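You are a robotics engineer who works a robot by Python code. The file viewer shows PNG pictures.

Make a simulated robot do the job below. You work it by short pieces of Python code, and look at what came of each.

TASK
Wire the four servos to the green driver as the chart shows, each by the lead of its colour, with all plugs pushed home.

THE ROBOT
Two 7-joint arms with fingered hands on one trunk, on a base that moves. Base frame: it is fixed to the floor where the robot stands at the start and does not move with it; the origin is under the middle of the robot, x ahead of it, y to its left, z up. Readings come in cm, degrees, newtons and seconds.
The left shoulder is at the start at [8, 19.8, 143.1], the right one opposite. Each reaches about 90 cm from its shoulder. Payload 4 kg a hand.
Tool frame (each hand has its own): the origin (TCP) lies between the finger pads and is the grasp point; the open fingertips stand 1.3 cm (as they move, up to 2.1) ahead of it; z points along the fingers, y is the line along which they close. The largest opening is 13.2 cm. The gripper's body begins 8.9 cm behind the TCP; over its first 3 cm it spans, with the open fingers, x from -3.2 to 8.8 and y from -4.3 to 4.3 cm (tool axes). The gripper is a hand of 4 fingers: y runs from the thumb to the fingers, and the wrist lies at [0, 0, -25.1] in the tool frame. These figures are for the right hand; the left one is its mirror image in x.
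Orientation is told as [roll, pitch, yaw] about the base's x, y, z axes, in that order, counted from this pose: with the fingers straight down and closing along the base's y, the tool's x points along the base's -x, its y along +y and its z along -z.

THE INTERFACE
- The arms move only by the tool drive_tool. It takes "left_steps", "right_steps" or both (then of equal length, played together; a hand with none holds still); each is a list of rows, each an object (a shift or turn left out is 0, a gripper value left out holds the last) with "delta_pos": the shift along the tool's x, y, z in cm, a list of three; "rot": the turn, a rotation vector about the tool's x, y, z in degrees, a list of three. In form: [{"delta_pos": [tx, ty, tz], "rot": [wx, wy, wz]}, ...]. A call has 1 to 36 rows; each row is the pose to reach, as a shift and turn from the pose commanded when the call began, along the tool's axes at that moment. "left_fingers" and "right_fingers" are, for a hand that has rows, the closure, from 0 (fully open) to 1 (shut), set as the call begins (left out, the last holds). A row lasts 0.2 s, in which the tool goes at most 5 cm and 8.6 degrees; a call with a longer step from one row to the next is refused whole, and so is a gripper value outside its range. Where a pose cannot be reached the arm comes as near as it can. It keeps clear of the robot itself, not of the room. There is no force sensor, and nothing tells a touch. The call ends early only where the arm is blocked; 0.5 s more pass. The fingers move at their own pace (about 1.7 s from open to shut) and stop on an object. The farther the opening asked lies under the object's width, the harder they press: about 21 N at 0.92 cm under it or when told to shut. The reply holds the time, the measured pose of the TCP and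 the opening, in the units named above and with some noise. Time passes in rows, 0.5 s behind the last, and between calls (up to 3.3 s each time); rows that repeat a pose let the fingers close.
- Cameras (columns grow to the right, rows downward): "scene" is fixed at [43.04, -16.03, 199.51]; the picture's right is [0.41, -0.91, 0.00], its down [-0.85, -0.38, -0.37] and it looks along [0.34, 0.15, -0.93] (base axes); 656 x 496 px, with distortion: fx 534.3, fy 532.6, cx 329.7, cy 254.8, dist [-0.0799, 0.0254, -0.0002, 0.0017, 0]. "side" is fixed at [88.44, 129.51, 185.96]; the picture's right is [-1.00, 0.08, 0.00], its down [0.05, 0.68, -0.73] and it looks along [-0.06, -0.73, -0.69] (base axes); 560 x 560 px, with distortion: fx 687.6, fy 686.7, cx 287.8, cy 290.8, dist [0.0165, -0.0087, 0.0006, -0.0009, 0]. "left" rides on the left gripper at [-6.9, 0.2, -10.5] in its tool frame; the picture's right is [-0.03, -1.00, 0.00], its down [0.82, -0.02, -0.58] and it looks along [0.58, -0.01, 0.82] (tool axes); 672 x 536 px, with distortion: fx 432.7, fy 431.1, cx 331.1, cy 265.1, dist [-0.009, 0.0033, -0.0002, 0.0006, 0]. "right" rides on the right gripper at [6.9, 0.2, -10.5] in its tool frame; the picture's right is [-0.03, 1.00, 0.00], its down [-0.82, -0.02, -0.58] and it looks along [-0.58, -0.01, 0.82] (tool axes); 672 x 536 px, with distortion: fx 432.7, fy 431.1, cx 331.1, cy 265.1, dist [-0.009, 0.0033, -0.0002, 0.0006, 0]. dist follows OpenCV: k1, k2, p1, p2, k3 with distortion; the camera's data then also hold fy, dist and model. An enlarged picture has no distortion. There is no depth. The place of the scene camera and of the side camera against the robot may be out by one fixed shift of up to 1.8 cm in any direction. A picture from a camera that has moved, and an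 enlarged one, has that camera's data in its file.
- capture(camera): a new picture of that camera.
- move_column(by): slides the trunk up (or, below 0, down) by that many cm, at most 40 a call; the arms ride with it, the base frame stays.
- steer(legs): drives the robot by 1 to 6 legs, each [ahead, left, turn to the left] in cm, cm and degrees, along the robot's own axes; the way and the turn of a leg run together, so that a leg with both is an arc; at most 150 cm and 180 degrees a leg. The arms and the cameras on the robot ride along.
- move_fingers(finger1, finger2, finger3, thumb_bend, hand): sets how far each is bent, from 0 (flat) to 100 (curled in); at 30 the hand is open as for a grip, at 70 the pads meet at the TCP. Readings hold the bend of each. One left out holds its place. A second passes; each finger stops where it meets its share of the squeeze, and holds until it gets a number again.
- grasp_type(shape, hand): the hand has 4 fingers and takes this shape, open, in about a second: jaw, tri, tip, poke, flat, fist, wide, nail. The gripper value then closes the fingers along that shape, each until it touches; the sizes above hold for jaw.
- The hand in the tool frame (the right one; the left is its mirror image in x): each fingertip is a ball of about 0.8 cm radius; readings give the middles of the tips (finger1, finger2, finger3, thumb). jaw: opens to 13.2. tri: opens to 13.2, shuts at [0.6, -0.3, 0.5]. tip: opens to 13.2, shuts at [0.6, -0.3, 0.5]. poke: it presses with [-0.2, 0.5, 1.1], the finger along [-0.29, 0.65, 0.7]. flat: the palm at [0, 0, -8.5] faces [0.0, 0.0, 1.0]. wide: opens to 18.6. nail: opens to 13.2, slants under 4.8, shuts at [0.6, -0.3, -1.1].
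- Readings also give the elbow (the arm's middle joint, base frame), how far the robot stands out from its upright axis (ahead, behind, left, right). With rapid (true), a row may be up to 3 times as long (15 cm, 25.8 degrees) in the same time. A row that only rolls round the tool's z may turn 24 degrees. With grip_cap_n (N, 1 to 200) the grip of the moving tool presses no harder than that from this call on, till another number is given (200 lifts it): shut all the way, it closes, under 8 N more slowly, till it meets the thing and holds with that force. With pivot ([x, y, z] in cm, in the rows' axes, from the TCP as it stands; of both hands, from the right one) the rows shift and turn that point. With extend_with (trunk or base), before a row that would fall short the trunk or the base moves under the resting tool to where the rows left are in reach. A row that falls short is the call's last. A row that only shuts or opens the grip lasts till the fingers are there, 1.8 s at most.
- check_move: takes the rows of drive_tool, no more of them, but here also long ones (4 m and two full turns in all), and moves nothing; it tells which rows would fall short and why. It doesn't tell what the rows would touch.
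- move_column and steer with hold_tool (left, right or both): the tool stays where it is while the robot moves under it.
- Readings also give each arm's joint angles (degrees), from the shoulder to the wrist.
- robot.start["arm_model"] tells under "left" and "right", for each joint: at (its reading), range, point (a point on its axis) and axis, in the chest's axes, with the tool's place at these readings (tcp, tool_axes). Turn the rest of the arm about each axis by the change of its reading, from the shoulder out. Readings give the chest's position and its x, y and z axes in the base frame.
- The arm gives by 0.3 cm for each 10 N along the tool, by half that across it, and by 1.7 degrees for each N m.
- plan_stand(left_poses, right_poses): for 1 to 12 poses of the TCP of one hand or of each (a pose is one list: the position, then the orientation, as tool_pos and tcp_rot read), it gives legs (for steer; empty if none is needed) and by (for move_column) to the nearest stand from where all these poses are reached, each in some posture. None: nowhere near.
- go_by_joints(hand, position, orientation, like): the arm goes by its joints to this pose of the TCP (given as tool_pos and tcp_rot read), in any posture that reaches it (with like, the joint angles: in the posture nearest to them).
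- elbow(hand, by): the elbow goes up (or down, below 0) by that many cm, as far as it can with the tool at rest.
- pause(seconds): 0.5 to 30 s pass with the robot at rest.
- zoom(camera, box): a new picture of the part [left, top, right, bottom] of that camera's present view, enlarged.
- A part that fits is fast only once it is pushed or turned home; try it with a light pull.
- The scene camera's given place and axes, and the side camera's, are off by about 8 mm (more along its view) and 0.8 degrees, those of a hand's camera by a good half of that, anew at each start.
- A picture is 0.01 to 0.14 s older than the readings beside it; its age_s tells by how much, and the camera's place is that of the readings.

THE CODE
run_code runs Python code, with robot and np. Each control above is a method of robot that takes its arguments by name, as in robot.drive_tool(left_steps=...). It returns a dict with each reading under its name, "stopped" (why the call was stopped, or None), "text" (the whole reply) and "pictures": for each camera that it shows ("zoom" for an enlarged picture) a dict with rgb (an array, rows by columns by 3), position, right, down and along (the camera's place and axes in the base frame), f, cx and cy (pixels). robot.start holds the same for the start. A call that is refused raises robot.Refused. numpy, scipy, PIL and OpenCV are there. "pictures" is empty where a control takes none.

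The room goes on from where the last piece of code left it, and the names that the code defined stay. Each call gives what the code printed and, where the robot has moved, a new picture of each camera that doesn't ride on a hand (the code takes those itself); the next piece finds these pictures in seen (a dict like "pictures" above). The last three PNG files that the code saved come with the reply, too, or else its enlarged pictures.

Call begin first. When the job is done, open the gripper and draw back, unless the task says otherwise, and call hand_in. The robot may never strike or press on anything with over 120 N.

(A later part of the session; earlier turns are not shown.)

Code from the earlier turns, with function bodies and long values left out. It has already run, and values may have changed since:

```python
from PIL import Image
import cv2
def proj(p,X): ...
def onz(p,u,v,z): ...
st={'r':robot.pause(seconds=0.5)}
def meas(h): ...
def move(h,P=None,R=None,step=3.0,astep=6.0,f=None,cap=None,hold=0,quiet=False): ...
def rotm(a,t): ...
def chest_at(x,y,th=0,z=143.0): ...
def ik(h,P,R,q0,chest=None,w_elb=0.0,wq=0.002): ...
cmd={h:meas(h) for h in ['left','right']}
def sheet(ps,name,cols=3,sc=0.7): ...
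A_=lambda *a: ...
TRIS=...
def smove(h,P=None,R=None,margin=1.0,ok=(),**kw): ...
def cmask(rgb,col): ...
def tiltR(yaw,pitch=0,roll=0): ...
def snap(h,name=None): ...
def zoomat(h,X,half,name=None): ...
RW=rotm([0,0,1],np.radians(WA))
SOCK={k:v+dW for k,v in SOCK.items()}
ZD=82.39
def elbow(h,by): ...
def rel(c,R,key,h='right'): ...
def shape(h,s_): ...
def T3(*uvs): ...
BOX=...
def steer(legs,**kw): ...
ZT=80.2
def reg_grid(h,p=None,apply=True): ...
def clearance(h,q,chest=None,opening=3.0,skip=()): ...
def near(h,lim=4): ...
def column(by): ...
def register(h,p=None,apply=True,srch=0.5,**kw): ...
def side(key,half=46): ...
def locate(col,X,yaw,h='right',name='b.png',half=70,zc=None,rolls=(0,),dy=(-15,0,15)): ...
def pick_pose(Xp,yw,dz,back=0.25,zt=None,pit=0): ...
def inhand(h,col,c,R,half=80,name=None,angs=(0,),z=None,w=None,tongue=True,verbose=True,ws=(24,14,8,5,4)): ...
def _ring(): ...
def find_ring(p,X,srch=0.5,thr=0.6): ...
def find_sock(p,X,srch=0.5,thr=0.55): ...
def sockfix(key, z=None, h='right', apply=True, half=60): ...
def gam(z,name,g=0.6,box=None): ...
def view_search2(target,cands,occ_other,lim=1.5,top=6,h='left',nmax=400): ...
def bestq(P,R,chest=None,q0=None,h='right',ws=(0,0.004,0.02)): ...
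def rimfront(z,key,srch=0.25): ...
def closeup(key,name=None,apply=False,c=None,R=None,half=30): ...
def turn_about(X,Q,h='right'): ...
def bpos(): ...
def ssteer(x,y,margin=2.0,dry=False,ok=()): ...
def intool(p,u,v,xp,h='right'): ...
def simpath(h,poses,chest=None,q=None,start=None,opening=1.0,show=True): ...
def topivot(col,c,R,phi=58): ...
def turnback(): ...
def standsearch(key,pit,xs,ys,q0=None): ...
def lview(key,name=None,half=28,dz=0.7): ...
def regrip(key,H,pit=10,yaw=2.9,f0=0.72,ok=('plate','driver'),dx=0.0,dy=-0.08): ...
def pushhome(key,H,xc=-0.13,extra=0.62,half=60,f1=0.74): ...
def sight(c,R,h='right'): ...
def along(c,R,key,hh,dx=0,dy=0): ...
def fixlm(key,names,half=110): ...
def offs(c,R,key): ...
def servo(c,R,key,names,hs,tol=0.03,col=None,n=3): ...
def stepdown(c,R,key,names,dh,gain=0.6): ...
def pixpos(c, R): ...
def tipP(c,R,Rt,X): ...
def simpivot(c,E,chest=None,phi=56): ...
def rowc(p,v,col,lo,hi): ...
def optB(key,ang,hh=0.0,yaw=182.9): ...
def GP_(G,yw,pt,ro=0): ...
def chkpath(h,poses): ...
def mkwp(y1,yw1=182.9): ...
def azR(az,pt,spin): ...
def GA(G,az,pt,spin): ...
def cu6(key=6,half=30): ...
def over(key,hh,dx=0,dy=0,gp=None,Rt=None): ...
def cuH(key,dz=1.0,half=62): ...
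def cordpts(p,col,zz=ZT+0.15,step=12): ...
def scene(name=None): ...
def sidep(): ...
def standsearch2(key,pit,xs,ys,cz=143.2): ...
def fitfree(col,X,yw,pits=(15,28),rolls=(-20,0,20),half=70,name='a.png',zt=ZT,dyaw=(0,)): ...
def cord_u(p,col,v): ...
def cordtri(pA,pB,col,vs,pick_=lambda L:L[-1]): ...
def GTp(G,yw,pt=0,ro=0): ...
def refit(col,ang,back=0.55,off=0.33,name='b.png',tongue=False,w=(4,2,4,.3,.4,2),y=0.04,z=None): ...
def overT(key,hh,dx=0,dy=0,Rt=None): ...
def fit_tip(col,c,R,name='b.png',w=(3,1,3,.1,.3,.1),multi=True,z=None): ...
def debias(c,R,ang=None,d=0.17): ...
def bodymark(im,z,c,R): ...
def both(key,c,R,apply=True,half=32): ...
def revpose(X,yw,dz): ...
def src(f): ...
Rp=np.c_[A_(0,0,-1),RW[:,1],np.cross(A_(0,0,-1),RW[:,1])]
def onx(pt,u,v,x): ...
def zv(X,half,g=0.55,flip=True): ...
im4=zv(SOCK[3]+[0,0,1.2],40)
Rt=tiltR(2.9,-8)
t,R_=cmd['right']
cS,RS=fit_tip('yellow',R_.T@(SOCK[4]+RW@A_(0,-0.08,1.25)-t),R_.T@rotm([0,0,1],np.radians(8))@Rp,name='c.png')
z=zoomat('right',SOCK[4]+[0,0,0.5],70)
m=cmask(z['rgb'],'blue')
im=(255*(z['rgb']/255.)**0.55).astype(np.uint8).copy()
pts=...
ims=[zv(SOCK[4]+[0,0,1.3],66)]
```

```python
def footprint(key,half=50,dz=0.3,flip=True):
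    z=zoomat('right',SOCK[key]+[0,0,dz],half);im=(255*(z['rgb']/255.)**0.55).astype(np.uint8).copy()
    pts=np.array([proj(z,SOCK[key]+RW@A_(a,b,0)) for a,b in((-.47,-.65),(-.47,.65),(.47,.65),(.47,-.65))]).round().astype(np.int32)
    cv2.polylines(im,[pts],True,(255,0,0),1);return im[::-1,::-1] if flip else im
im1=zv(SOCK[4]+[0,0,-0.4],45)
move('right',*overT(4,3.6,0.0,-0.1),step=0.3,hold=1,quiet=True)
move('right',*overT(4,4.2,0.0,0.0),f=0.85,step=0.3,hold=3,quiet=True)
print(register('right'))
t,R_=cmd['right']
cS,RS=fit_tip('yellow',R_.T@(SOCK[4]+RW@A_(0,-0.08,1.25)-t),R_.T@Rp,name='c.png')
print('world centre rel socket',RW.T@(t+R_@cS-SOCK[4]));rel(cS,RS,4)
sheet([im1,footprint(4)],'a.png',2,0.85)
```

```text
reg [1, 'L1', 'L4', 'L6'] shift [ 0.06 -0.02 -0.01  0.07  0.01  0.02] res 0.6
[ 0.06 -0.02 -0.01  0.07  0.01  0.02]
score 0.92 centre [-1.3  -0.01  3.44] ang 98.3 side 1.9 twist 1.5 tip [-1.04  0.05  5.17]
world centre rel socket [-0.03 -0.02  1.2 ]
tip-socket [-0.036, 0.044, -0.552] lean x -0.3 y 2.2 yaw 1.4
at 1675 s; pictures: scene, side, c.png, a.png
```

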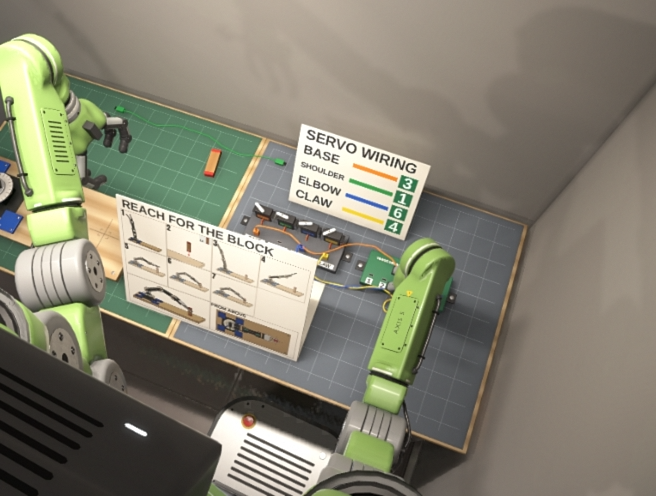

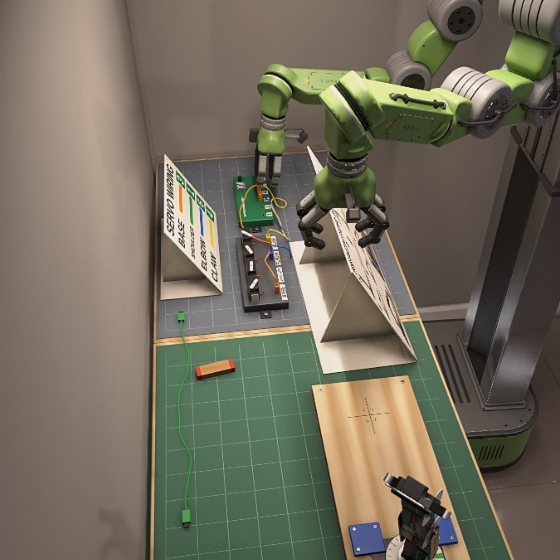

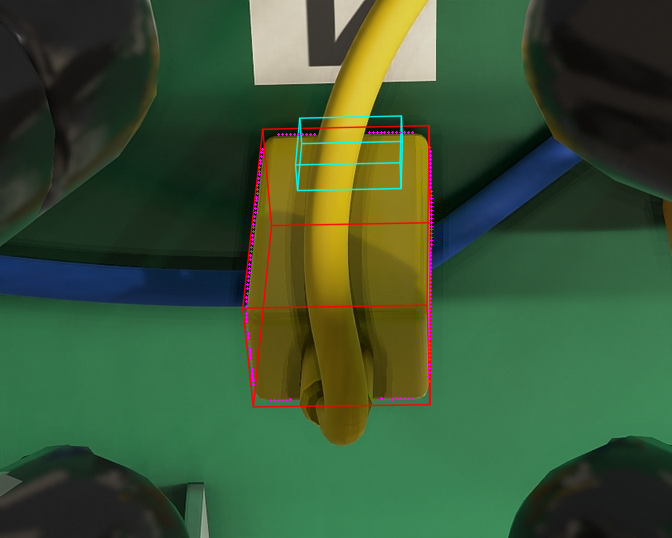

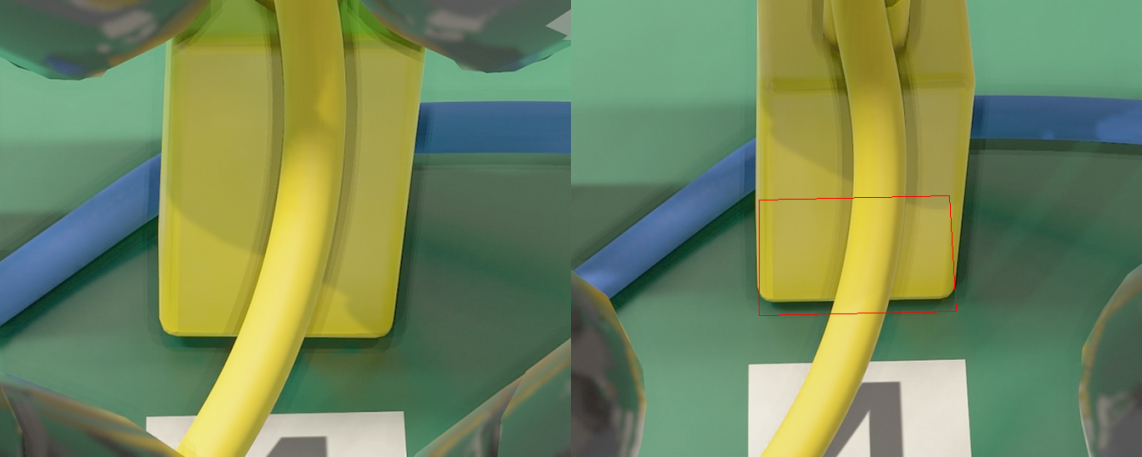

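```python
move('right',*overT(4,3.5,-0.03,-0.04),f=0.975,step=0.25,hold=4,quiet=True)
ims=[]
for dx,dy,hh in ((-0.06,0.0,2.6),(-0.12,0.06,2.1),(-0.18,0.04,1.75)):
    move('right',*overT(4,hh,dx,dy),step=0.15,hold=1,quiet=True);ims.append(zv(SOCK[4]+[0,0,0.2],75));print(meas('right')[0]-cmd['right'][0],st['r']['right_fingertips'])
move('right',*overT(4,3.6,0.0,0.0),step=0.3,hold=1,quiet=True)
move('right',*overT(4,4.2,0.0,0.0),f=0.85,step=0.3,hold=3,quiet=True)
print(register('right'))
t,R_=cmd['right']
cS,RS=fit_tip('yellow',R_.T@(SOCK[4]+RW@A_(0,-0.0,1.15)-t),R_.T@Rp,name='c.png')
print('world centre rel socket',RW.T@(t+R_@cS-SOCK[4]));rel(cS,RS,4)
sheet(ims+[footprint(4)],'a.png',2,0.85)
```

```text
[-0.02 -0.02  0.3 ] [[1.78, 1.03, 0.45], [-1.83, 0.92, 0.49], [-1.86, -0.95, 0.48], [1.81, -0.9, 0.45]]
[-0.03 -0.    0.78] [[1.78, 1.03, 0.45], [-1.83, 1.04, 0.54], [-1.86, -0.95, 0.48], [1.81, -0.9, 0.45]]
OFF [0.08 0.04 1.13] 1.266746775883494 time: 1680.7
left_tool_pos: [72.79, 41.53, 114.44]
left_tcp_rot: [-0.3, 5.7, 89.2]
left_opening: 5.22
left_shape: nail
left_bend: [57.0, 57.0, 57.0, 40.0]
left_fingertips: [[-1.85, 3.35, -0.77], [1.8, 3.38, -0.8], [1.76, -3.37, -0.76], [-1.77, -3.39, -0.67]]
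left_joint angles: [36.3, -5.0, 95.4, 24.4, 111.8, 163.2, -108.2]
left_elbow: [49.25, 26.55, 130.02]
right_tool_pos: [82.58, -18.9, 85.51]
ri
[0. 0. 0.] [[1.78, 1.03, 0.45], [-1.81, 0.86, 0.5], [-1.86, -0.95, 0.48], [1.81, -0.9, 0.45]]
register: nothing
None
score 0.46 centre [-1.11  0.01  2.89] ang 104.7 side 1.2 twist -1.2 tip [-0.67  0.05  4.58]
world centre rel socket [-0.3   0.01  1.73]
tip-socket [-0.465, 0.054, -0.008] lean x -5.5 y 1.3 yaw -1.6
at 1683 s; pictures: scene, side, c.png, a.png
```

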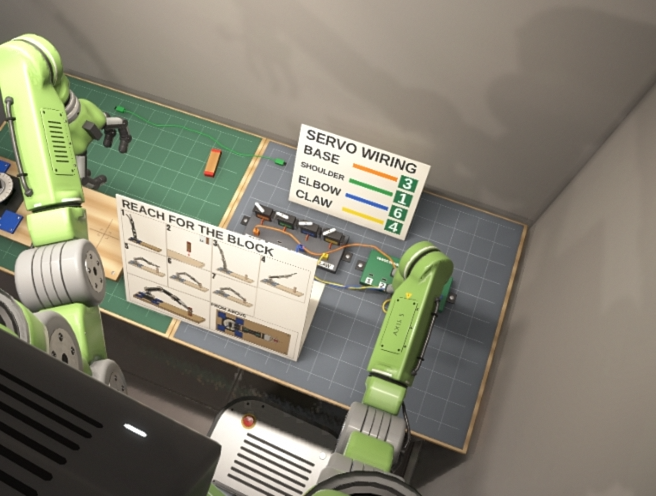

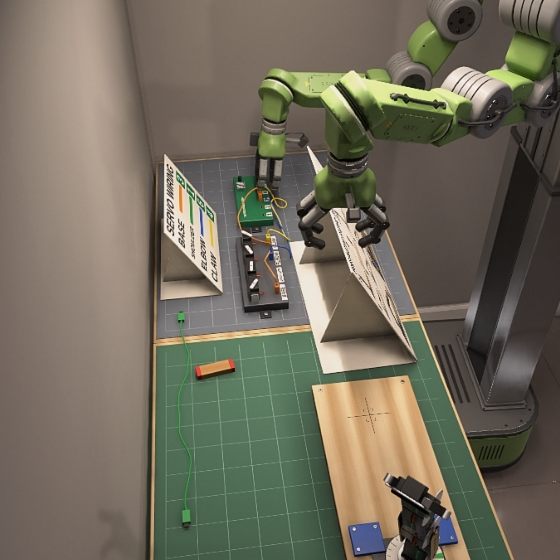

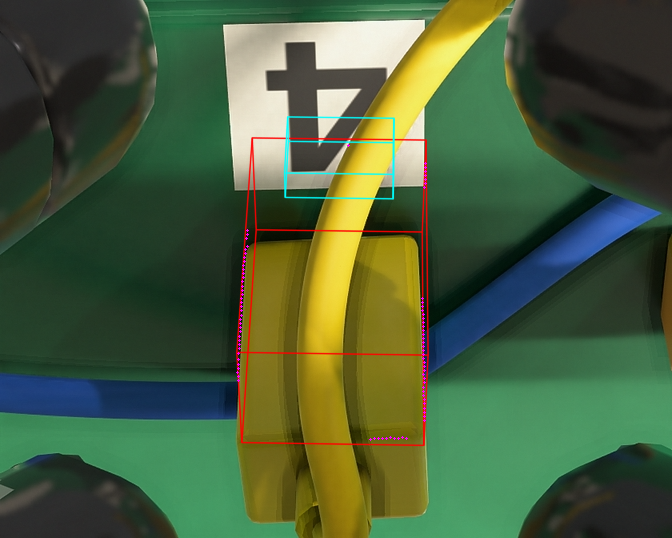

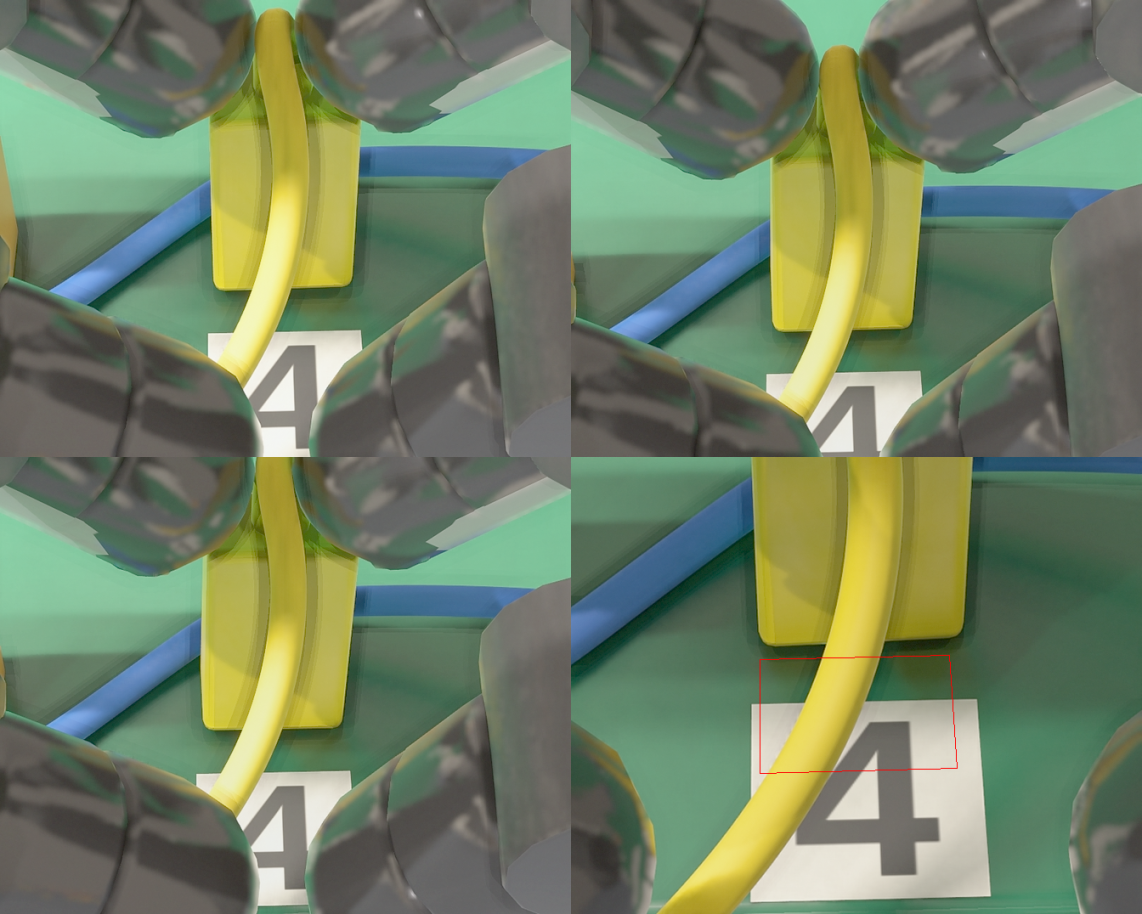

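```python
cmd['right']=meas('right');print(register('right',srch=0.9,tr=0.5,rot=0.5))
move('right',cmd['right'][0]+RW@A_(-1,0,3),step=0.8,hold=1,quiet=True)
smove('right',*GTp(SOCK[3]+RW@A_(-7.5,-1.6,4.0),2.9,-30),f=0.3,step=1.0,astep=3,hold=5,ok=('driver',))
print(register('right',srch=0.9,tr=0.5,rot=0.5))
def flushview(keys,X,half,flip=True,h='right'):
    z=zoomat(h,X,half);im=(255*(z['rgb']/255.)**0.55).astype(np.uint8).copy()
    for key in keys:
        for b in(-.65,.65):
            for hz in(0,2.2): cv2.drawMarker(im,tuple(proj(z,SOCK[key]+RW@A_(-.47,b,hz)).round().astype(int).tolist()),(255,0,0),cv2.MARKER_CROSS,9)
    return im[::-1,::-1] if flip else im
Image.fromarray(flushview([3,4],(SOCK[3]+SOCK[4])/2+[0,0,0.9],62)).save('b.png');Image.fromarray(flushview([6],SOCK[6]+[0,0,0.9],50)).save('a.png');Image.fromarray(snap('right')['rgb'][::-1,::-1]).save('c.png')
```

```text
reg ['L1', 'L4'] shift [ 0.03  0.07 -0.11 -0.07 -0.    0.09] res 0.0
[ 0.03  0.07 -0.11 -0.07 -0.    0.09]
right [ 75.16 -17.66  86.02] [-0.2, -29.7, 2.7] err [0.   0.09 0.1 ] 0.46 open 9.2 q [-8.0, -18.6, 8.2, 103.3, 156.2, 74.4, 75.1]
reg [2, 5, 'L1', 'L4', 'L5', 'L6'] shift [ 0.04 -0.01 -0.09 -0.26  0.41 -0.17] res 1.1
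[ 0.04 -0.01 -0.09 -0.26  0.41 -0.17]
at 1687 s; pictures: scene, side, b.png, a.png, c.png
```

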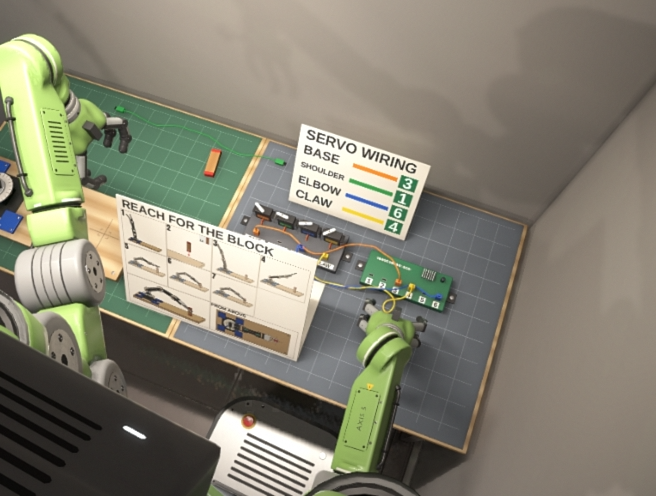

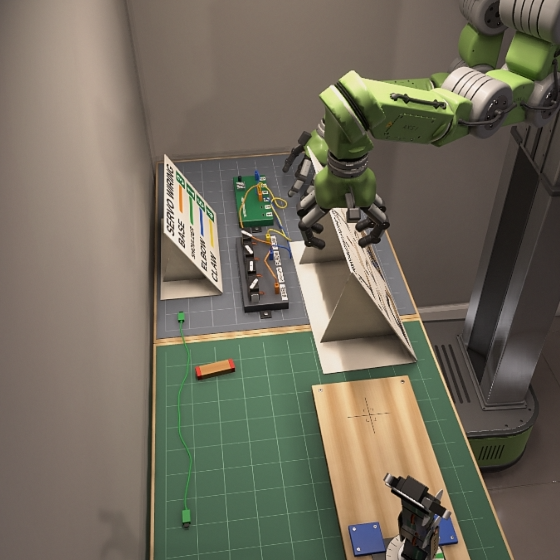

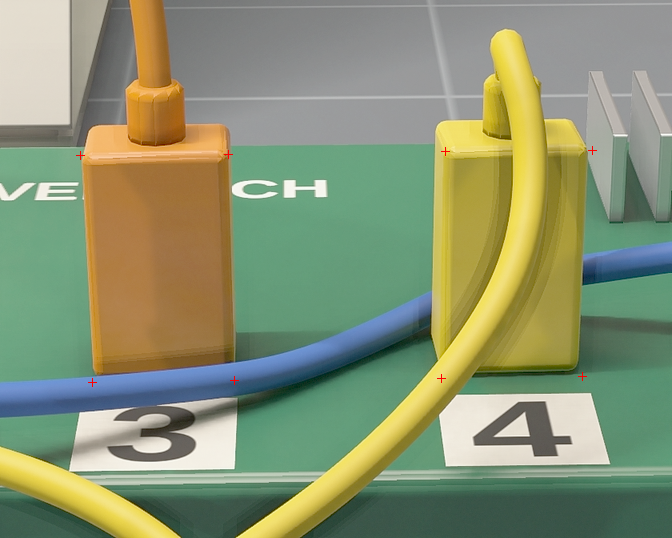

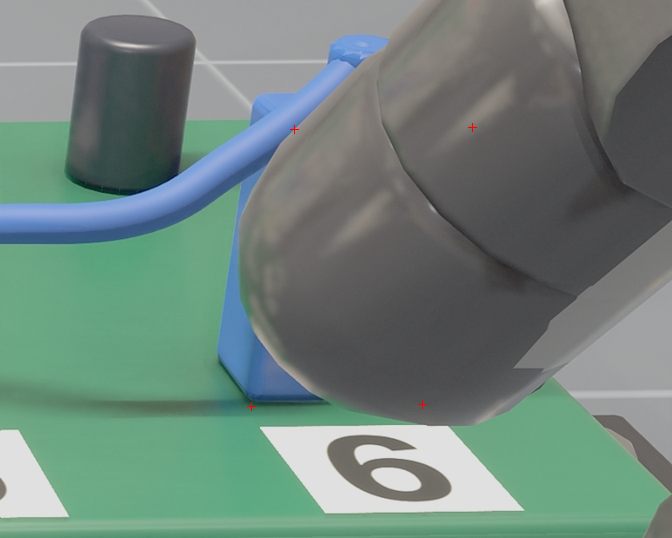

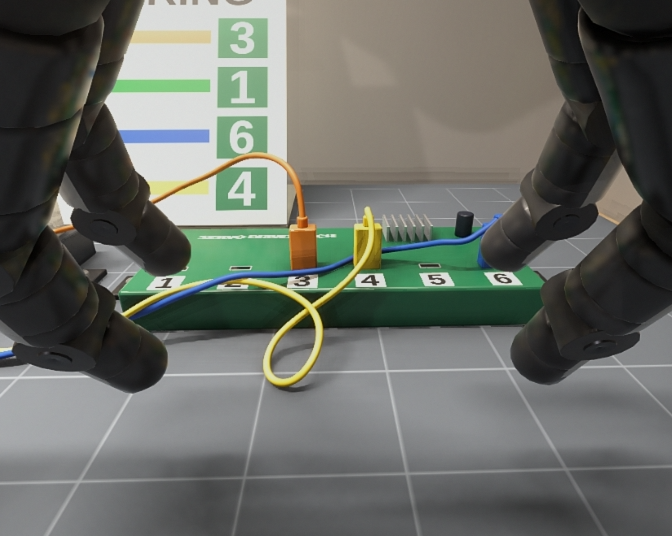

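```python
smove('right',*GTp((76,-16,97),2.9,-5),f=0.7,step=2,astep=4)
print(BOX);print(TRIS.keys() if isinstance(TRIS,dict) else len(TRIS))
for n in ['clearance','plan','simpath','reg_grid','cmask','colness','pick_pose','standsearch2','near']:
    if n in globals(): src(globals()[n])
```

```text
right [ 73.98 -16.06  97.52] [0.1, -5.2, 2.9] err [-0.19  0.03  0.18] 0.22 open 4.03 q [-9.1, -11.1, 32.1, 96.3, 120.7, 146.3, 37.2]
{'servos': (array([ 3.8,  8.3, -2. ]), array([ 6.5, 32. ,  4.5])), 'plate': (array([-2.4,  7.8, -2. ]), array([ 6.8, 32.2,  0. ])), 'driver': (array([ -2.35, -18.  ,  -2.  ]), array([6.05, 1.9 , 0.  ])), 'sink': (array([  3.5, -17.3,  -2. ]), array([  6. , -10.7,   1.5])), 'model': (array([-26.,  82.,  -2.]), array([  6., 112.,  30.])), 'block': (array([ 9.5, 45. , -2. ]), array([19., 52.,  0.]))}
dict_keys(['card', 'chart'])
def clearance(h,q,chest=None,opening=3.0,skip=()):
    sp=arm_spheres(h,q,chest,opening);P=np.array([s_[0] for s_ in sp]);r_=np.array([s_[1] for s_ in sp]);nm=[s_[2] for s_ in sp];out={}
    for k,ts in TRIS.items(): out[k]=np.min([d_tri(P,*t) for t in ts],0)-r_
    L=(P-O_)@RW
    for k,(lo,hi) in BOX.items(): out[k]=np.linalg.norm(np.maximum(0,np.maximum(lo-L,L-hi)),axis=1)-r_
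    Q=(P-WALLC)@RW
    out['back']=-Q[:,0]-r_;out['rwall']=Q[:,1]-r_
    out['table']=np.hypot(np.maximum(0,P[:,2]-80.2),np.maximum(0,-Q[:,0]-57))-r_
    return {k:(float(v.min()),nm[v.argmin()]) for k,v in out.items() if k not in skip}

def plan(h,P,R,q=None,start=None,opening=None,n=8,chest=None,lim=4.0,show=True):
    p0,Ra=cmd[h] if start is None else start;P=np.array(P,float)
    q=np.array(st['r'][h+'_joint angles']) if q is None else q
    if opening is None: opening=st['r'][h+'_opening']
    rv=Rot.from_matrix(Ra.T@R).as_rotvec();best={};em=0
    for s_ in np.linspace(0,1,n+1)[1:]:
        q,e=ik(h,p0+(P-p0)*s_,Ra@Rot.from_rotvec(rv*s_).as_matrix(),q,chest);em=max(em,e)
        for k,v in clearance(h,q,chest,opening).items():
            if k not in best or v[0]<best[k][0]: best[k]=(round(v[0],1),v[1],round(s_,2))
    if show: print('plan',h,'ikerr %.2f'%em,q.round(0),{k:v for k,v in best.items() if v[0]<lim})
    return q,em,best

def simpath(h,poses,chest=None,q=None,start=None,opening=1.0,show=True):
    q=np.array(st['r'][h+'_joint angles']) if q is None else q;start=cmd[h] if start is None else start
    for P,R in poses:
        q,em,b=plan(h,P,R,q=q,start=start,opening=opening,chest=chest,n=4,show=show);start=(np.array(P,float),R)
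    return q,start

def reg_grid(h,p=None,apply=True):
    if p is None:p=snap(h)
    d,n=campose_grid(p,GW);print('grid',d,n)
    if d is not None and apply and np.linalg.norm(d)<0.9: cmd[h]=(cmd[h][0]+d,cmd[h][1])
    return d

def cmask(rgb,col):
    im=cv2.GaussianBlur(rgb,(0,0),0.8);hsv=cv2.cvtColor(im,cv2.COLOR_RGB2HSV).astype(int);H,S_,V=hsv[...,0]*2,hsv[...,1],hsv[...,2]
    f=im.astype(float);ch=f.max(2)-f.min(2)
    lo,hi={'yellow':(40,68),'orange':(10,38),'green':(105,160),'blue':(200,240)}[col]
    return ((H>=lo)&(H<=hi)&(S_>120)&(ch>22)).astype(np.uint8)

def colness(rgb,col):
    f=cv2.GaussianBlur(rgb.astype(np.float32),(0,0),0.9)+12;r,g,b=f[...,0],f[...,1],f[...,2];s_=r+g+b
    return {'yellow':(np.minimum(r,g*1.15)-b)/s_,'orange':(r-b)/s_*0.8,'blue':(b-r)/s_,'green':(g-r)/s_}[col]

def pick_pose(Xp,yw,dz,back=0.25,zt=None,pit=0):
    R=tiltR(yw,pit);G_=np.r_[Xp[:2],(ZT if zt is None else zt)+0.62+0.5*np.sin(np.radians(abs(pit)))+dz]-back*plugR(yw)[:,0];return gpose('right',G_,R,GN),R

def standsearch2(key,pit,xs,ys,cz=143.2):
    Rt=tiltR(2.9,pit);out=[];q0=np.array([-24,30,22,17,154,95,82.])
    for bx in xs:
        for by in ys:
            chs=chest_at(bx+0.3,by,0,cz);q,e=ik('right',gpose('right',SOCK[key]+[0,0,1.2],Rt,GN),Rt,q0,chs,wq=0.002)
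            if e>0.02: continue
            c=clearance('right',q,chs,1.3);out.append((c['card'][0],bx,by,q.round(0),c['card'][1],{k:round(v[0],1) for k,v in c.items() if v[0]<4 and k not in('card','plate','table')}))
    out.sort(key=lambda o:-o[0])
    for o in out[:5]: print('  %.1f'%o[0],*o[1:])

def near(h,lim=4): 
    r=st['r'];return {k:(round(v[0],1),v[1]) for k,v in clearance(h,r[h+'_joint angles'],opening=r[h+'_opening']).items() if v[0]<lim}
at 1689 s; pictures: scene, side
```

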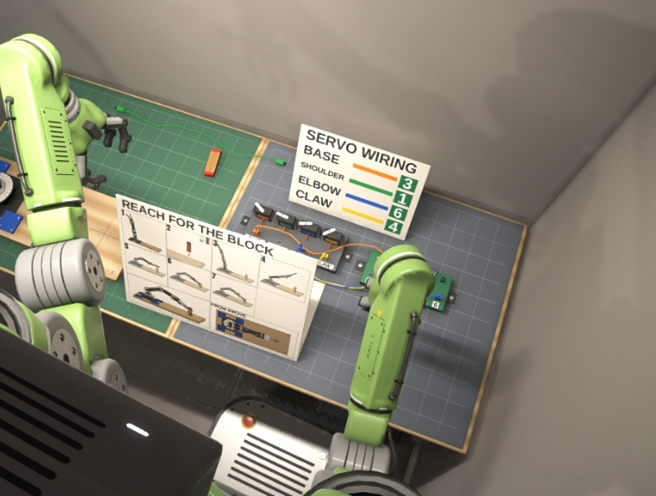

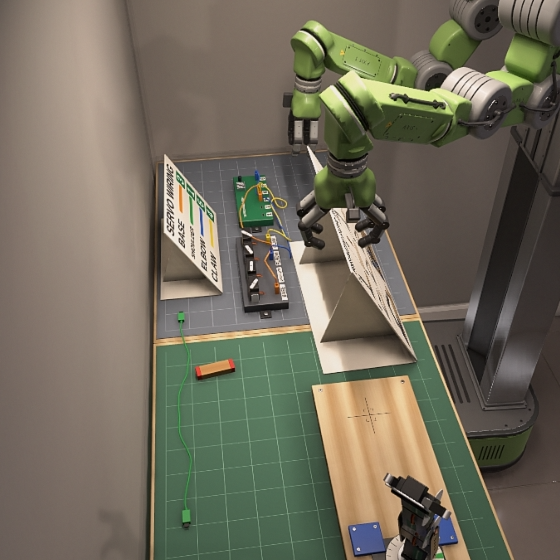

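```python
print(robot.start['arm_model']['right'].keys() if isinstance(robot.start['arm_model']['right'],dict) else '')
am=robot.start['arm_model']['right'];print([j['range'] for j in am['joints']] if 'joints' in am else am)
print(st['r']['chest position'],{k:v for k,v in st['r'].items() if 'stands' in k or 'out' in k})
print(TRIS)
Pk,Rk=pick_pose(A_(100.3,24.0,0),-87,0,0.45)
for bx in (40,44,48):
  for by in (15,22,30,38):
    chs=chest_at(bx+0.3,by,0,143.2);res=[]
    for q0 in (np.array([-20,30,30,40,130,120,100.]),np.array([-20,40,60,40,100,130,120.])):
        q,e=ik('right',Pk,Rk,q0,chs,wq=0.002);c=clearance('right',q,chs,2.5)
        print(bx,by,'e %.2f'%e,q.round(0),{k:(round(v[0],1),v[1]) for k,v in c.items() if v[0]<5 and k!='table'})
```

```text
dict_keys(['at', 'range', 'point', 'axis', 'slides', 'tcp', 'tool_axes'])
{'at': [13.66, -41.18, 71.78, 83.32, 117.42, 150.9, 13.76], 'range': [[-107.0, 107.0], [-66.0, 124.0], [-26.0, 95.0], [2.0, 147.0], [-164.0, 164.0], [-164.0, 164.0], [-172.0, 172.0]], 'point': [[7.8, -19.72, 10.03], [7.81, -19.72, 0.03], [-2.92, -17.11, -12.63], [8.42, -19.87, -25.23], [18.51, -22.32, -24.55], [36.93, -26.79, -16.12], [36.95, -26.8, -23.12]], 'axis': [[0.0013, -0.0002, -1.0], [-0.2361, -0.9717, -0.0001], [-0.2361, -0.9717, -0.0001], [-0.2361, -0.9717, -0.0001], [0.8877, -0.2157, 0.4067], [0.8419, 0.2058, -0.4988], [0.0017, -0.0004, -1.0]], 'slides': [False, False, False, False, False, False, False], 'tcp': [36.98, -26.8, -41.25], 'tool_axes': [[-1.0, -0.0001, -0.0017], [-0.0001, 1.0, -0.0004], [0.0017, -0.0004, -1.0]]}
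[29.13, -1.97, 142.7] {"right joints allow a turn about the tool's z of": [140.0, -230.0], 'stands out': [51.8, 27.5, 54.4, 27.5]}
{'card': [(array([55.5, 41. , 80. ]), array([59.3, -1.5, 80. ]), array([ 74. ,  -0.8, 106.5])), (array([55.5, 41. , 80. ]), array([ 74. ,  -0.8, 106.5]), array([ 70.2,  41.7, 106.5])), (array([70.5,  7.3, 98. ]), array([76.6,  7.4, 80. ]), array([59.,  6., 80.])), (array([68.2, 32.7, 98. ]), array([74.3, 32.8, 80. ]), array([57. , 31.5, 80. ]))], 'chart': [(array([94.6, 17.4, 80. ]), array([ 95.9, -13.2,  80. ]), array([105.9, -12.8,  99.5])), (array([94.6, 17.4, 80. ]), array([105.9, -12.8,  99.5]), array([104.6,  18.1,  99.5])), (array([ 95.9, -13. ,  80. ]), array([109.8, -12.7,  80. ]), array([103. , -12.8,  93. ])), (array([94.6, 17.4, 80. ]), array([108.5,  18. ,  80. ]), array([102. ,  17.7,  93. ]))]}
40 15 e 7.11 [-28.  50. -12.  34. 163.  76. 171.] {'card': (4.5, 'fore'), 'chart': (1.9, 'palm'), 'servos': (2.3, 'finger'), 'plate': (3.7, 'finger')}
40 15 e 7.11 [-28.  50. -12.  34. 163.  76. 171.] {'card': (4.5, 'fore'), 'chart': (1.9, 'palm'), 'servos': (2.3, 'finger'), 'plate': (3.7, 'finger')}
40 22 e 4.23 [-22.  50. -12.  31. 163.  75. 171.] {'card': (4.9, 'fore'), 'chart': (2.0, 'box'), 'servos': (4.0, 'finger'), 'plate': (4.5, 'finger')}
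40 22 e 4.23 [-22.  50. -12.  31. 163.  75. 171.] {'card': (4.9, 'fore'), 'chart': (2.0, 'box'), 'servos': (4.0, 'finger'), 'plate': (4.5, 'finger')}
40 30 e 1.60 [-16.  51. -12.  25. 161.  73. 171.] {'chart': (2.6, 'box'), 'servos': (5.0, 'finger'), 'plate': (5.0, 'finger'), 'back': (4.5, 'finger')}
40 30 e 1.60 [-16.  51. -12.  25. 161.  73. 171.] {'chart': (2.6, 'box'), 'servos': (5.0, 'finger'), 'plate': (5.0, 'finger'), 'back': (4.5, 'finger')}
40 38 e 0.34 [ -9.  53. -12.  19. 161.  70. 166.] {'chart': (3.1, 'box'), 'back': (3.8, 'finger')}
40 38 e 0.34 [ -9.  53. -12.  19. 161.  70. 166.] {'chart': (3.1, 'box'), 'back': (3.8, 'finger')}
44 15 e 5.72 [-29.  47. -12.  36. 163.  80. 171.] {'chart': (0.9, 'box'), 'servos': (3.9, 'finger'), 'plate': (4.7, 'finger')}
44 15 e 5.72 [-29.  47. -12.  36. 163.  80. 171.] {'chart': (0.9, 'box'), 'servos': (3.9, 'finger'), 'plate': (4.7, 'finger')}
44 22 e 2.89 [-24.  46. -12.  36. 162.  81. 171.] {'chart': (1.2, 'box'), 'back': (4.2, 'finger')}
44 22 e 2.89 [-24.  46. -12.  36. 162.  81. 171.] {'chart': (1.2, 'box'), 'back': (4.2, 'finger')}
44 30 e 0.03 [-18.  41.  -9.  39. 156.  84. 171.] {'card': (4.4, 'fore'), 'chart': (3.0, 'box'), 'back': (3.6, 'finger')}
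44 30 e 0.04 [-18.  40.  -7.  38. 156.  84. 171.] {'card': (4.4, 'fore'), 'chart': (3.0, 'box'), 'back': (3.6, 'finger')}
44 38 e 0.00 [ -9.  27.   9.  38. 154.  88. 161.] {'card': (2.8, 'fore'), 'chart': (3.0, 'box'), 'back': (3.6, 'finger')}
44 38 e 0.00 [ -9.  25.  16.  31. 155.  86. 162.] {'card': (3.6, 'fore'), 'chart': (3.0, 'box'), 'back': (3.6, 'finger')}
48 15 e 4.89 [-30.  44. -12.  40. 163.  85. 171.] {'chart': (-0.2, 'box'), 'back': (3.7, 'wrist')}
48 15 e 4.89 [-30.  44. -12.  40. 163.  85. 171.] {'chart': (-0.2, 'box'), 'back': (3.7, 'wrist')}
48 22 e 2.25 [-26.  38. -12.  50. 157.  91. 171.] {'card': (3.5, 'fore'), 'chart': (1.6, 'box'), 'back': (3.5, 'wrist')}
48 22 e 2.25 [-26.  38. -12.  50. 157.  91. 171.] {'card': (3.5, 'fore'), 'chart': (1.6, 'box'), 'back': (3.5, 'wrist')}
48 30 e 0.00 [-20.  20.  13.  44. 153.  92. 170.] {'card': (1.9, 'fore'), 'chart': (3.0, 'box'), 'back': (3.6, 'finger')}
48 30 e 0.00 [-20.  18.  21.  37. 154.  89. 171.] {'card': (2.7, 'fore'), 'chart': (3.0, 'box'), 'back': (3.6, 'finger')}
48 38 e 0.00 [-10.  14.  16.  49. 152.  95. 159.] {'card': (0.4, 'fore'), 'chart': (3.0, 'box'), 'back': (3.6, 'finger')}
48 38 e 0.00 [-10.  11.  25.  41. 153.  92. 160.] {'card': (1.4, 'fore'), 'chart': (3.0, 'box'), 'back': (3.6, 'finger')}
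at 1689 s; pictures: none, as the robot has not moved
```

```python
def Ryw(a): return rotm([0,1,0],np.radians(a))
print(cmd['left'][0],meas('left')[0])
cmd['left']=meas('left')
wl=[(A_(75,41,120),Ryw(-18)@tiltR(89,6)),(A_(78,38,127),Ryw(-38)@tiltR(89,6))]
ql,_=simpath('left',wl,opening=5)
wr=[GTp((77,-15,106),2.9,-15),GTp((79,-14,116),2.9,-30)]
qr,sr=simpath('right',wr,opening=4)
r_=chkpath('left',wl);r_=chkpath('right',wr)
for s_ in np.linspace(0,1,6):
    chs=chest_at(29.4+13.4*s_,-2+40*s_,0,143.2)
    print(s_,{(h,k):(round(v[0],1),v[1]) for h,q in(('left',ql),('right',qr)) for k,v in clearance(h,q,chs,5).items() if v[0]<12})
chs=chest_at(42.8,38,0,143.2)
Rs=tiltR(-87,0)
ws_=[GTp((94,28,110),-25,-18),GTp((97,27,102),-60,-5),(A_(99,26,95),Rs),(A_(100,25.5,83),Rs)]
simpath('right',ws_,chest=chs,q=qr,start=(sr[0]+[13.4,40,0],sr[1]),opening=8)
```

```text
[ 73.17  41.41 114.36] [ 72.93  41.55 114.42]
plan left ikerr 0.61 [  40.  -11.   93.   47.  125.  163. -106.] {}
plan left ikerr 0.00 [ 42.  -9.  77.  78. 145. 157. -90.] {}
plan right ikerr 0.00 [-11. -16.  44. 101. 113. 154.  32.] {}
plan right ikerr 0.00 [-14. -16.  50. 110. 110. 152.  33.] {}
every row is in reach
left fingertips at the last pose, as now bent (base frame): [[75.0, 39.9, 125.4], [74.7, 36.4, 125.6], [80.1, 36.2, 129.8], [80.4, 39.8, 129.5]]
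every row is in reach
right fingertips at the last pose, as now bent (base frame): [[75.4, -11.5, 114.4], [78.5, -11.3, 116.2], [78.8, -16.8, 116.1], [75.7, -17.0, 114.3]]
0.0 {}
0.2 {('right', 'card'): (9.0, 'finger')}
0.4 {('right', 'card'): (10.6, 'finger')}
0.6000000000000001 {}
0.8 {('left', 'model'): (10.2, 'upper'), ('right', 'card'): (11.4, 'fore')}
1.0 {('left', 'model'): (5.8, 'upper'), ('left', 'back'): (10.3, 'finger'), ('right', 'card'): (9.4, 'fore')}
plan right ikerr 0.00 [-22.  -7.  48.  89.  92. 163.  55.] {}
plan right ikerr 0.00 [-15.  15.  23.  80. 104. 160.  92.] {}
plan right ikerr 0.00 [ -9.  25.   4.  76. 130. 134. 136.] {'card': (2.8, 'upper', np.float64(1.0)), 'back': (3.7, 'finger', np.float64(1.0))}
plan right ikerr 0.00 [ -8.  34.  -8.  56. 150.  99. 155.] {'card': (1.6, 'fore', np.float64(0.75)), 'chart': (2.8, 'box', np.float64(1.0)), 'back': (2.7, 'finger', np.float64(1.0)), 'table': (1.5, 'finger', np.float64(1.0))}
at 1689 s; pictures: scene, side
```

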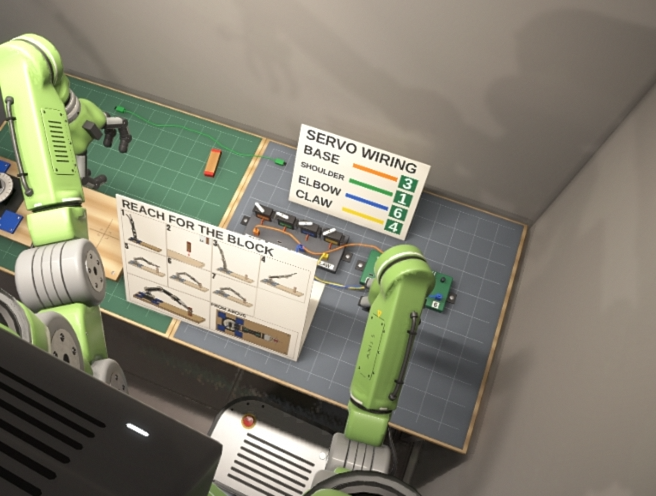

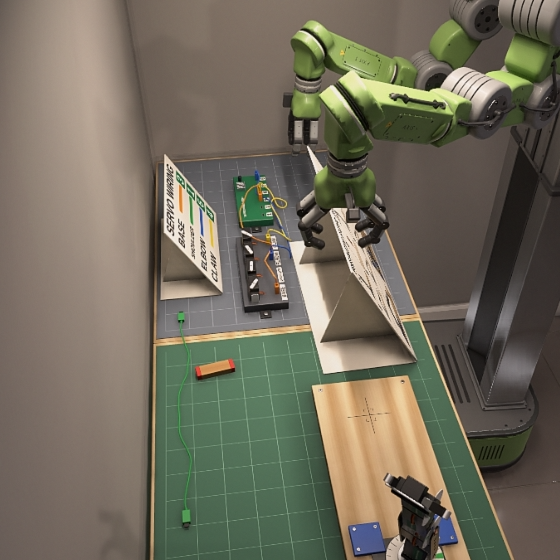

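```python
for P,R in wl: move('left',P,R,step=2.5,astep=5)
for P,R in wr: smove('right',P,R,step=2.5,astep=5)
shape('right','nail')
column(st['r']['trunk travel left (down, up)'][1])
print(st['r']['left_elbow'],st['r']['right_elbow'],near('left',12),near('right',12))
ssteer(42.5,38,dry=True)
```

```text
left [ 75.01  41.01 119.92] [-18.3, 5.7, 87.5] err [ 0.01  0.01 -0.08] 0.5 open 5.22 q [40.8, -11.3, 92.9, 47.7, 124.7, 163.6, -105.9]
left [ 77.97  37.95 127.04] [-38.1, 4.3, 85.6] err [-0.03 -0.05  0.04] 0.21 open 5.22 q [41.9, -9.7, 79.6, 75.8, 146.1, 155.5, -89.0]
right [ 74.86 -15.02 106.05] [0.2, -15.5, 2.8] err [-0.27  0.07  0.03] 0.54 open 3.95 q [-11.4, -16.5, 44.1, 102.9, 112.5, 154.0, 32.0]
right [ 76.85 -14.17 115.75] [0.4, -30.2, 2.7] err [-0.34 -0.08  0.22] 0.4 open 3.95 q [-14.1, -17.0, 49.9, 111.3, 111.0, 151.7, 34.3]
chest [29.01, -2.0, 143.01] [-84.0, 0.0] [array([ 0.  ,  0.  , -0.01]), array([-0.16, -0.14,  0.11])]
[47.23, 27.08, 123.9] [43.8, -19.93, 114.87] {} {'card': (9.2, 'finger')}
{('left', 'model'): (5.8, 'upper')}
at 1697 s; pictures: scene, side
```

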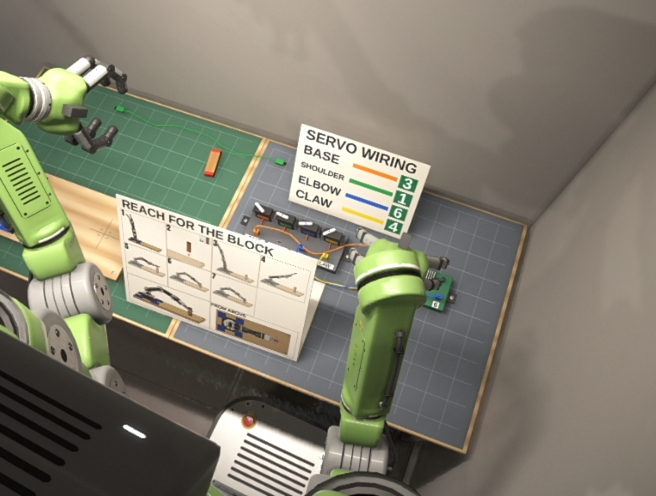

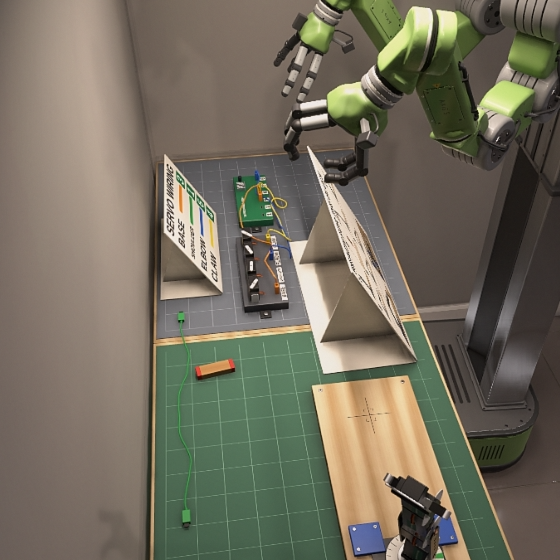

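```python
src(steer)
ssteer(36,18);print(bpos())
ssteer(42.5,38);print(bpos(),near('left',12),near('right',12))
print(cmd['right'][0],meas('right')[0])
```

```text
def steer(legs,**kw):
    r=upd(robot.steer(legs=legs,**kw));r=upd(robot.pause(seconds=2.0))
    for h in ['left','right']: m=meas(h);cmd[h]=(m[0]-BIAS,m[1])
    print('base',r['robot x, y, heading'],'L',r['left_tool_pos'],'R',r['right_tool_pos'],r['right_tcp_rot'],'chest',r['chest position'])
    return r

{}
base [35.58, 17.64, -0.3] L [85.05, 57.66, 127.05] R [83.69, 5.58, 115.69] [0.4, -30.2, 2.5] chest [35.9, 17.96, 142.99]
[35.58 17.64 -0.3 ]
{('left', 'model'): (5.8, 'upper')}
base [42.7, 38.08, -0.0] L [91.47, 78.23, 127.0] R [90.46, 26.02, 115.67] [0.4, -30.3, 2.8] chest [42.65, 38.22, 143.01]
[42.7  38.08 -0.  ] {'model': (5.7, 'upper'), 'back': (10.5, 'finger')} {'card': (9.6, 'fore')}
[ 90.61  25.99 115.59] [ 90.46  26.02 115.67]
at 1706 s; pictures: scene, side
```

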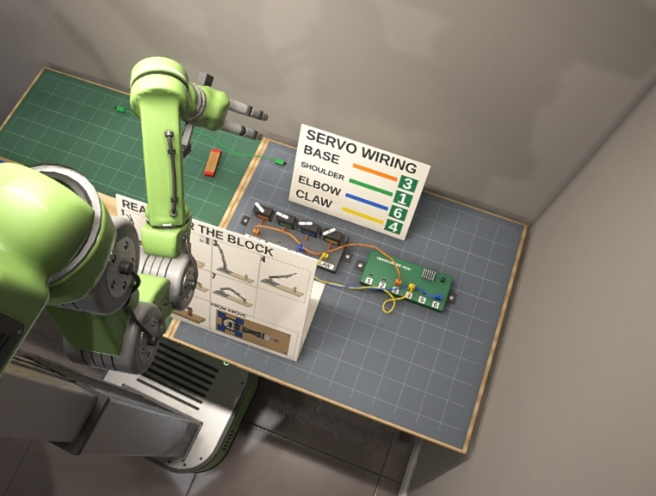

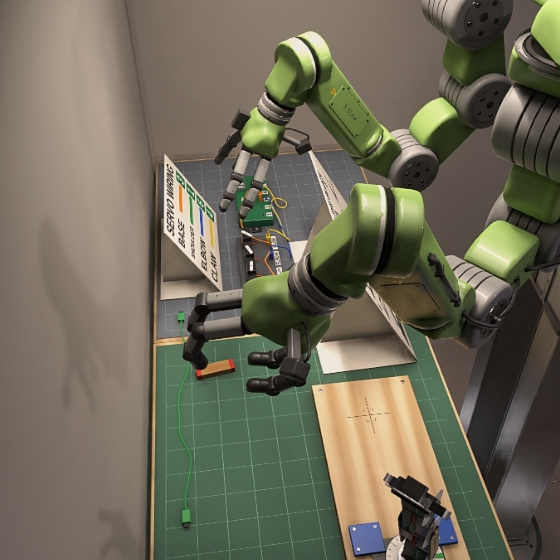

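```python
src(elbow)
smove('right',*GTp((95,28,111),-25,-18),f=0.5,step=2,astep=5)
elbow('right',8);print(st['r']['right_elbow'],st['r']['right_joint angles'],near('right',10))
smove('right',*GTp((97,27,103),-60,-5),step=2,astep=5,margin=2)
elbow('right',5);print(st['r']['right_elbow'],st['r']['right_joint angles'],near('right',10))
smove('right',A_(98.5,26.5,96),tiltR(-87,0),step=2,astep=5,margin=2,hold=2)
print(st['r']['right_elbow'],near('right',10))
p=snap('right');Image.fromarray(p['rgb']).save('a.png')
```

```text
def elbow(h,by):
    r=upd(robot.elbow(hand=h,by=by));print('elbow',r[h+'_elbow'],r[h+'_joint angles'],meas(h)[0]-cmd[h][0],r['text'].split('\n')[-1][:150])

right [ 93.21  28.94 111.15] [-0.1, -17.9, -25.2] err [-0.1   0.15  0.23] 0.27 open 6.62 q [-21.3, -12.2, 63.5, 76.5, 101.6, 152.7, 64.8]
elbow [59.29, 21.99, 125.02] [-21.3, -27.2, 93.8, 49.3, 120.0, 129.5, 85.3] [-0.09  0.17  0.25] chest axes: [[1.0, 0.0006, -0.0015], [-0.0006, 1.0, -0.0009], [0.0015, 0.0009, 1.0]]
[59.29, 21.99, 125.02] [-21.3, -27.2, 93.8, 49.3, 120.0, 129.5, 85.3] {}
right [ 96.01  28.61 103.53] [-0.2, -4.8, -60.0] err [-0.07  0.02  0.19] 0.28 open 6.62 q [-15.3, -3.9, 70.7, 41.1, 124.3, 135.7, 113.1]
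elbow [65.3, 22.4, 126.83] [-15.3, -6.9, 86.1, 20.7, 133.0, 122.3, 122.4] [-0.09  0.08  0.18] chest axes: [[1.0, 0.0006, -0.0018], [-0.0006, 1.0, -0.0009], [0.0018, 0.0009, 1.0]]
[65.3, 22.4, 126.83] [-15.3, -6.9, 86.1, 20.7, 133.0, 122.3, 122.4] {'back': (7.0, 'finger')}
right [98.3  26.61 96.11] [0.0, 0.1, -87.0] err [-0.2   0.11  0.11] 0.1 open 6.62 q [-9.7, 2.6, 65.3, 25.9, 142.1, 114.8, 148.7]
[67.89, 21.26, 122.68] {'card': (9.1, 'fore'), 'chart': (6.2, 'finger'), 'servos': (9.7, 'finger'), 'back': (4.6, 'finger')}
at 1714 s; pictures: scene, side, a.png
```

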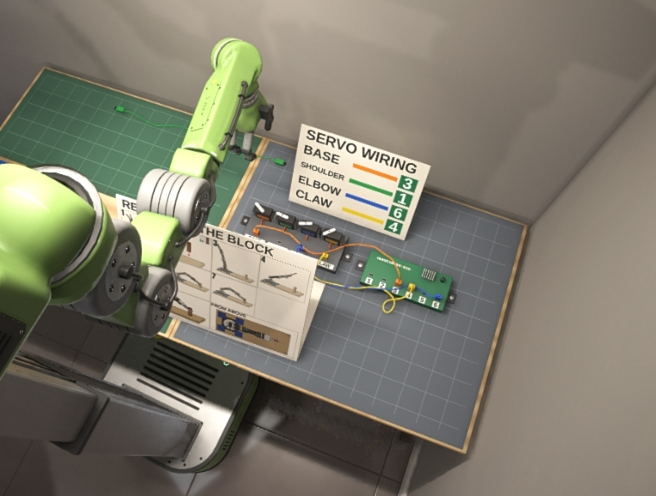

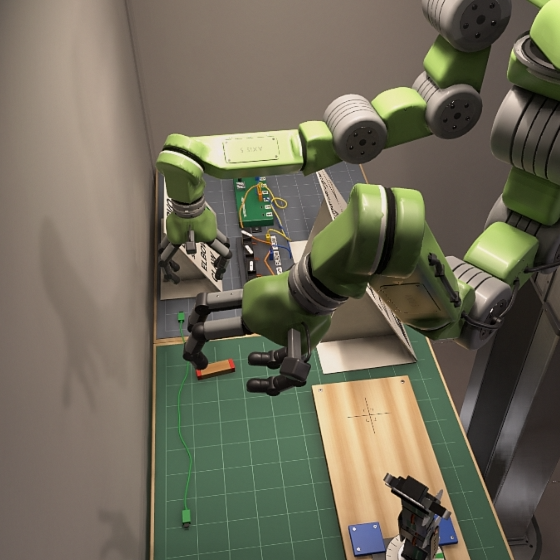

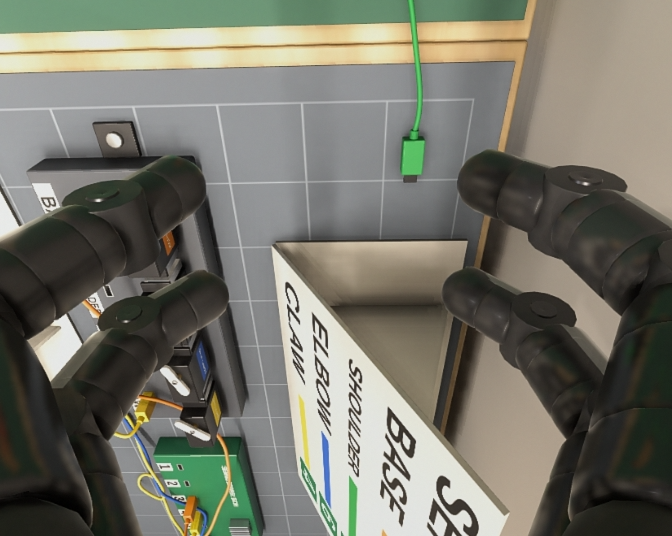

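```python
print(reg_grid('right'))
p=snap('right')
Xg,ywg=locate('green',onz(p,413,155,ZT+0.5),-90,half=50)
for nm,(u,v,zz) in dict(wall1=(533,10,ZT),wall2=(520,100,ZT),wall3=(487,245,ZT),chartF=(273,242,ZT),chartB=(467,240,ZT),chartTop=(508,515,99.5),matcorner=(514,62,ZT),seam1=(400,65,ZT),seam2=(400,22,ZT)).items(): print(nm,onz(p,u,v,zz).round(2))
print([c[:2] for c in cordpts(p,'green') if c[2]<12][:12])
```

```text
grid [0.07 0.13 0.02] 20
[0.07 0.13 0.02]
locate score 0.98 [103.49  23.46  80.65] yaw -87.0 roll 0.9 pitch -0.1
wall1 [108.78  31.35  80.2 ]
wall2 [109.36  26.84  80.2 ]
wall3 [109.79  16.85  80.2 ]
chartF [94.57 16.6  80.2 ]
chartB [108.29  17.22  80.2 ]
chartTop [104.55  18.64  99.5 ]
matcorner [108.46  28.84  80.2 ]
seam1 [102.2  28.5  80.2]
seam2 [101.95  30.6   80.2 ]
[[102.4, 31.5], [102.5, 31.0], [102.7, 30.4], [102.8, 29.9], [103.0, 29.3], [103.1, 28.7], [103.3, 28.1], [103.4, 27.5], [103.5, 26.8], [103.6, 26.1], [103.6, 25.4], [103.4, 24.7]]
at 1714 s; pictures: b.png
```

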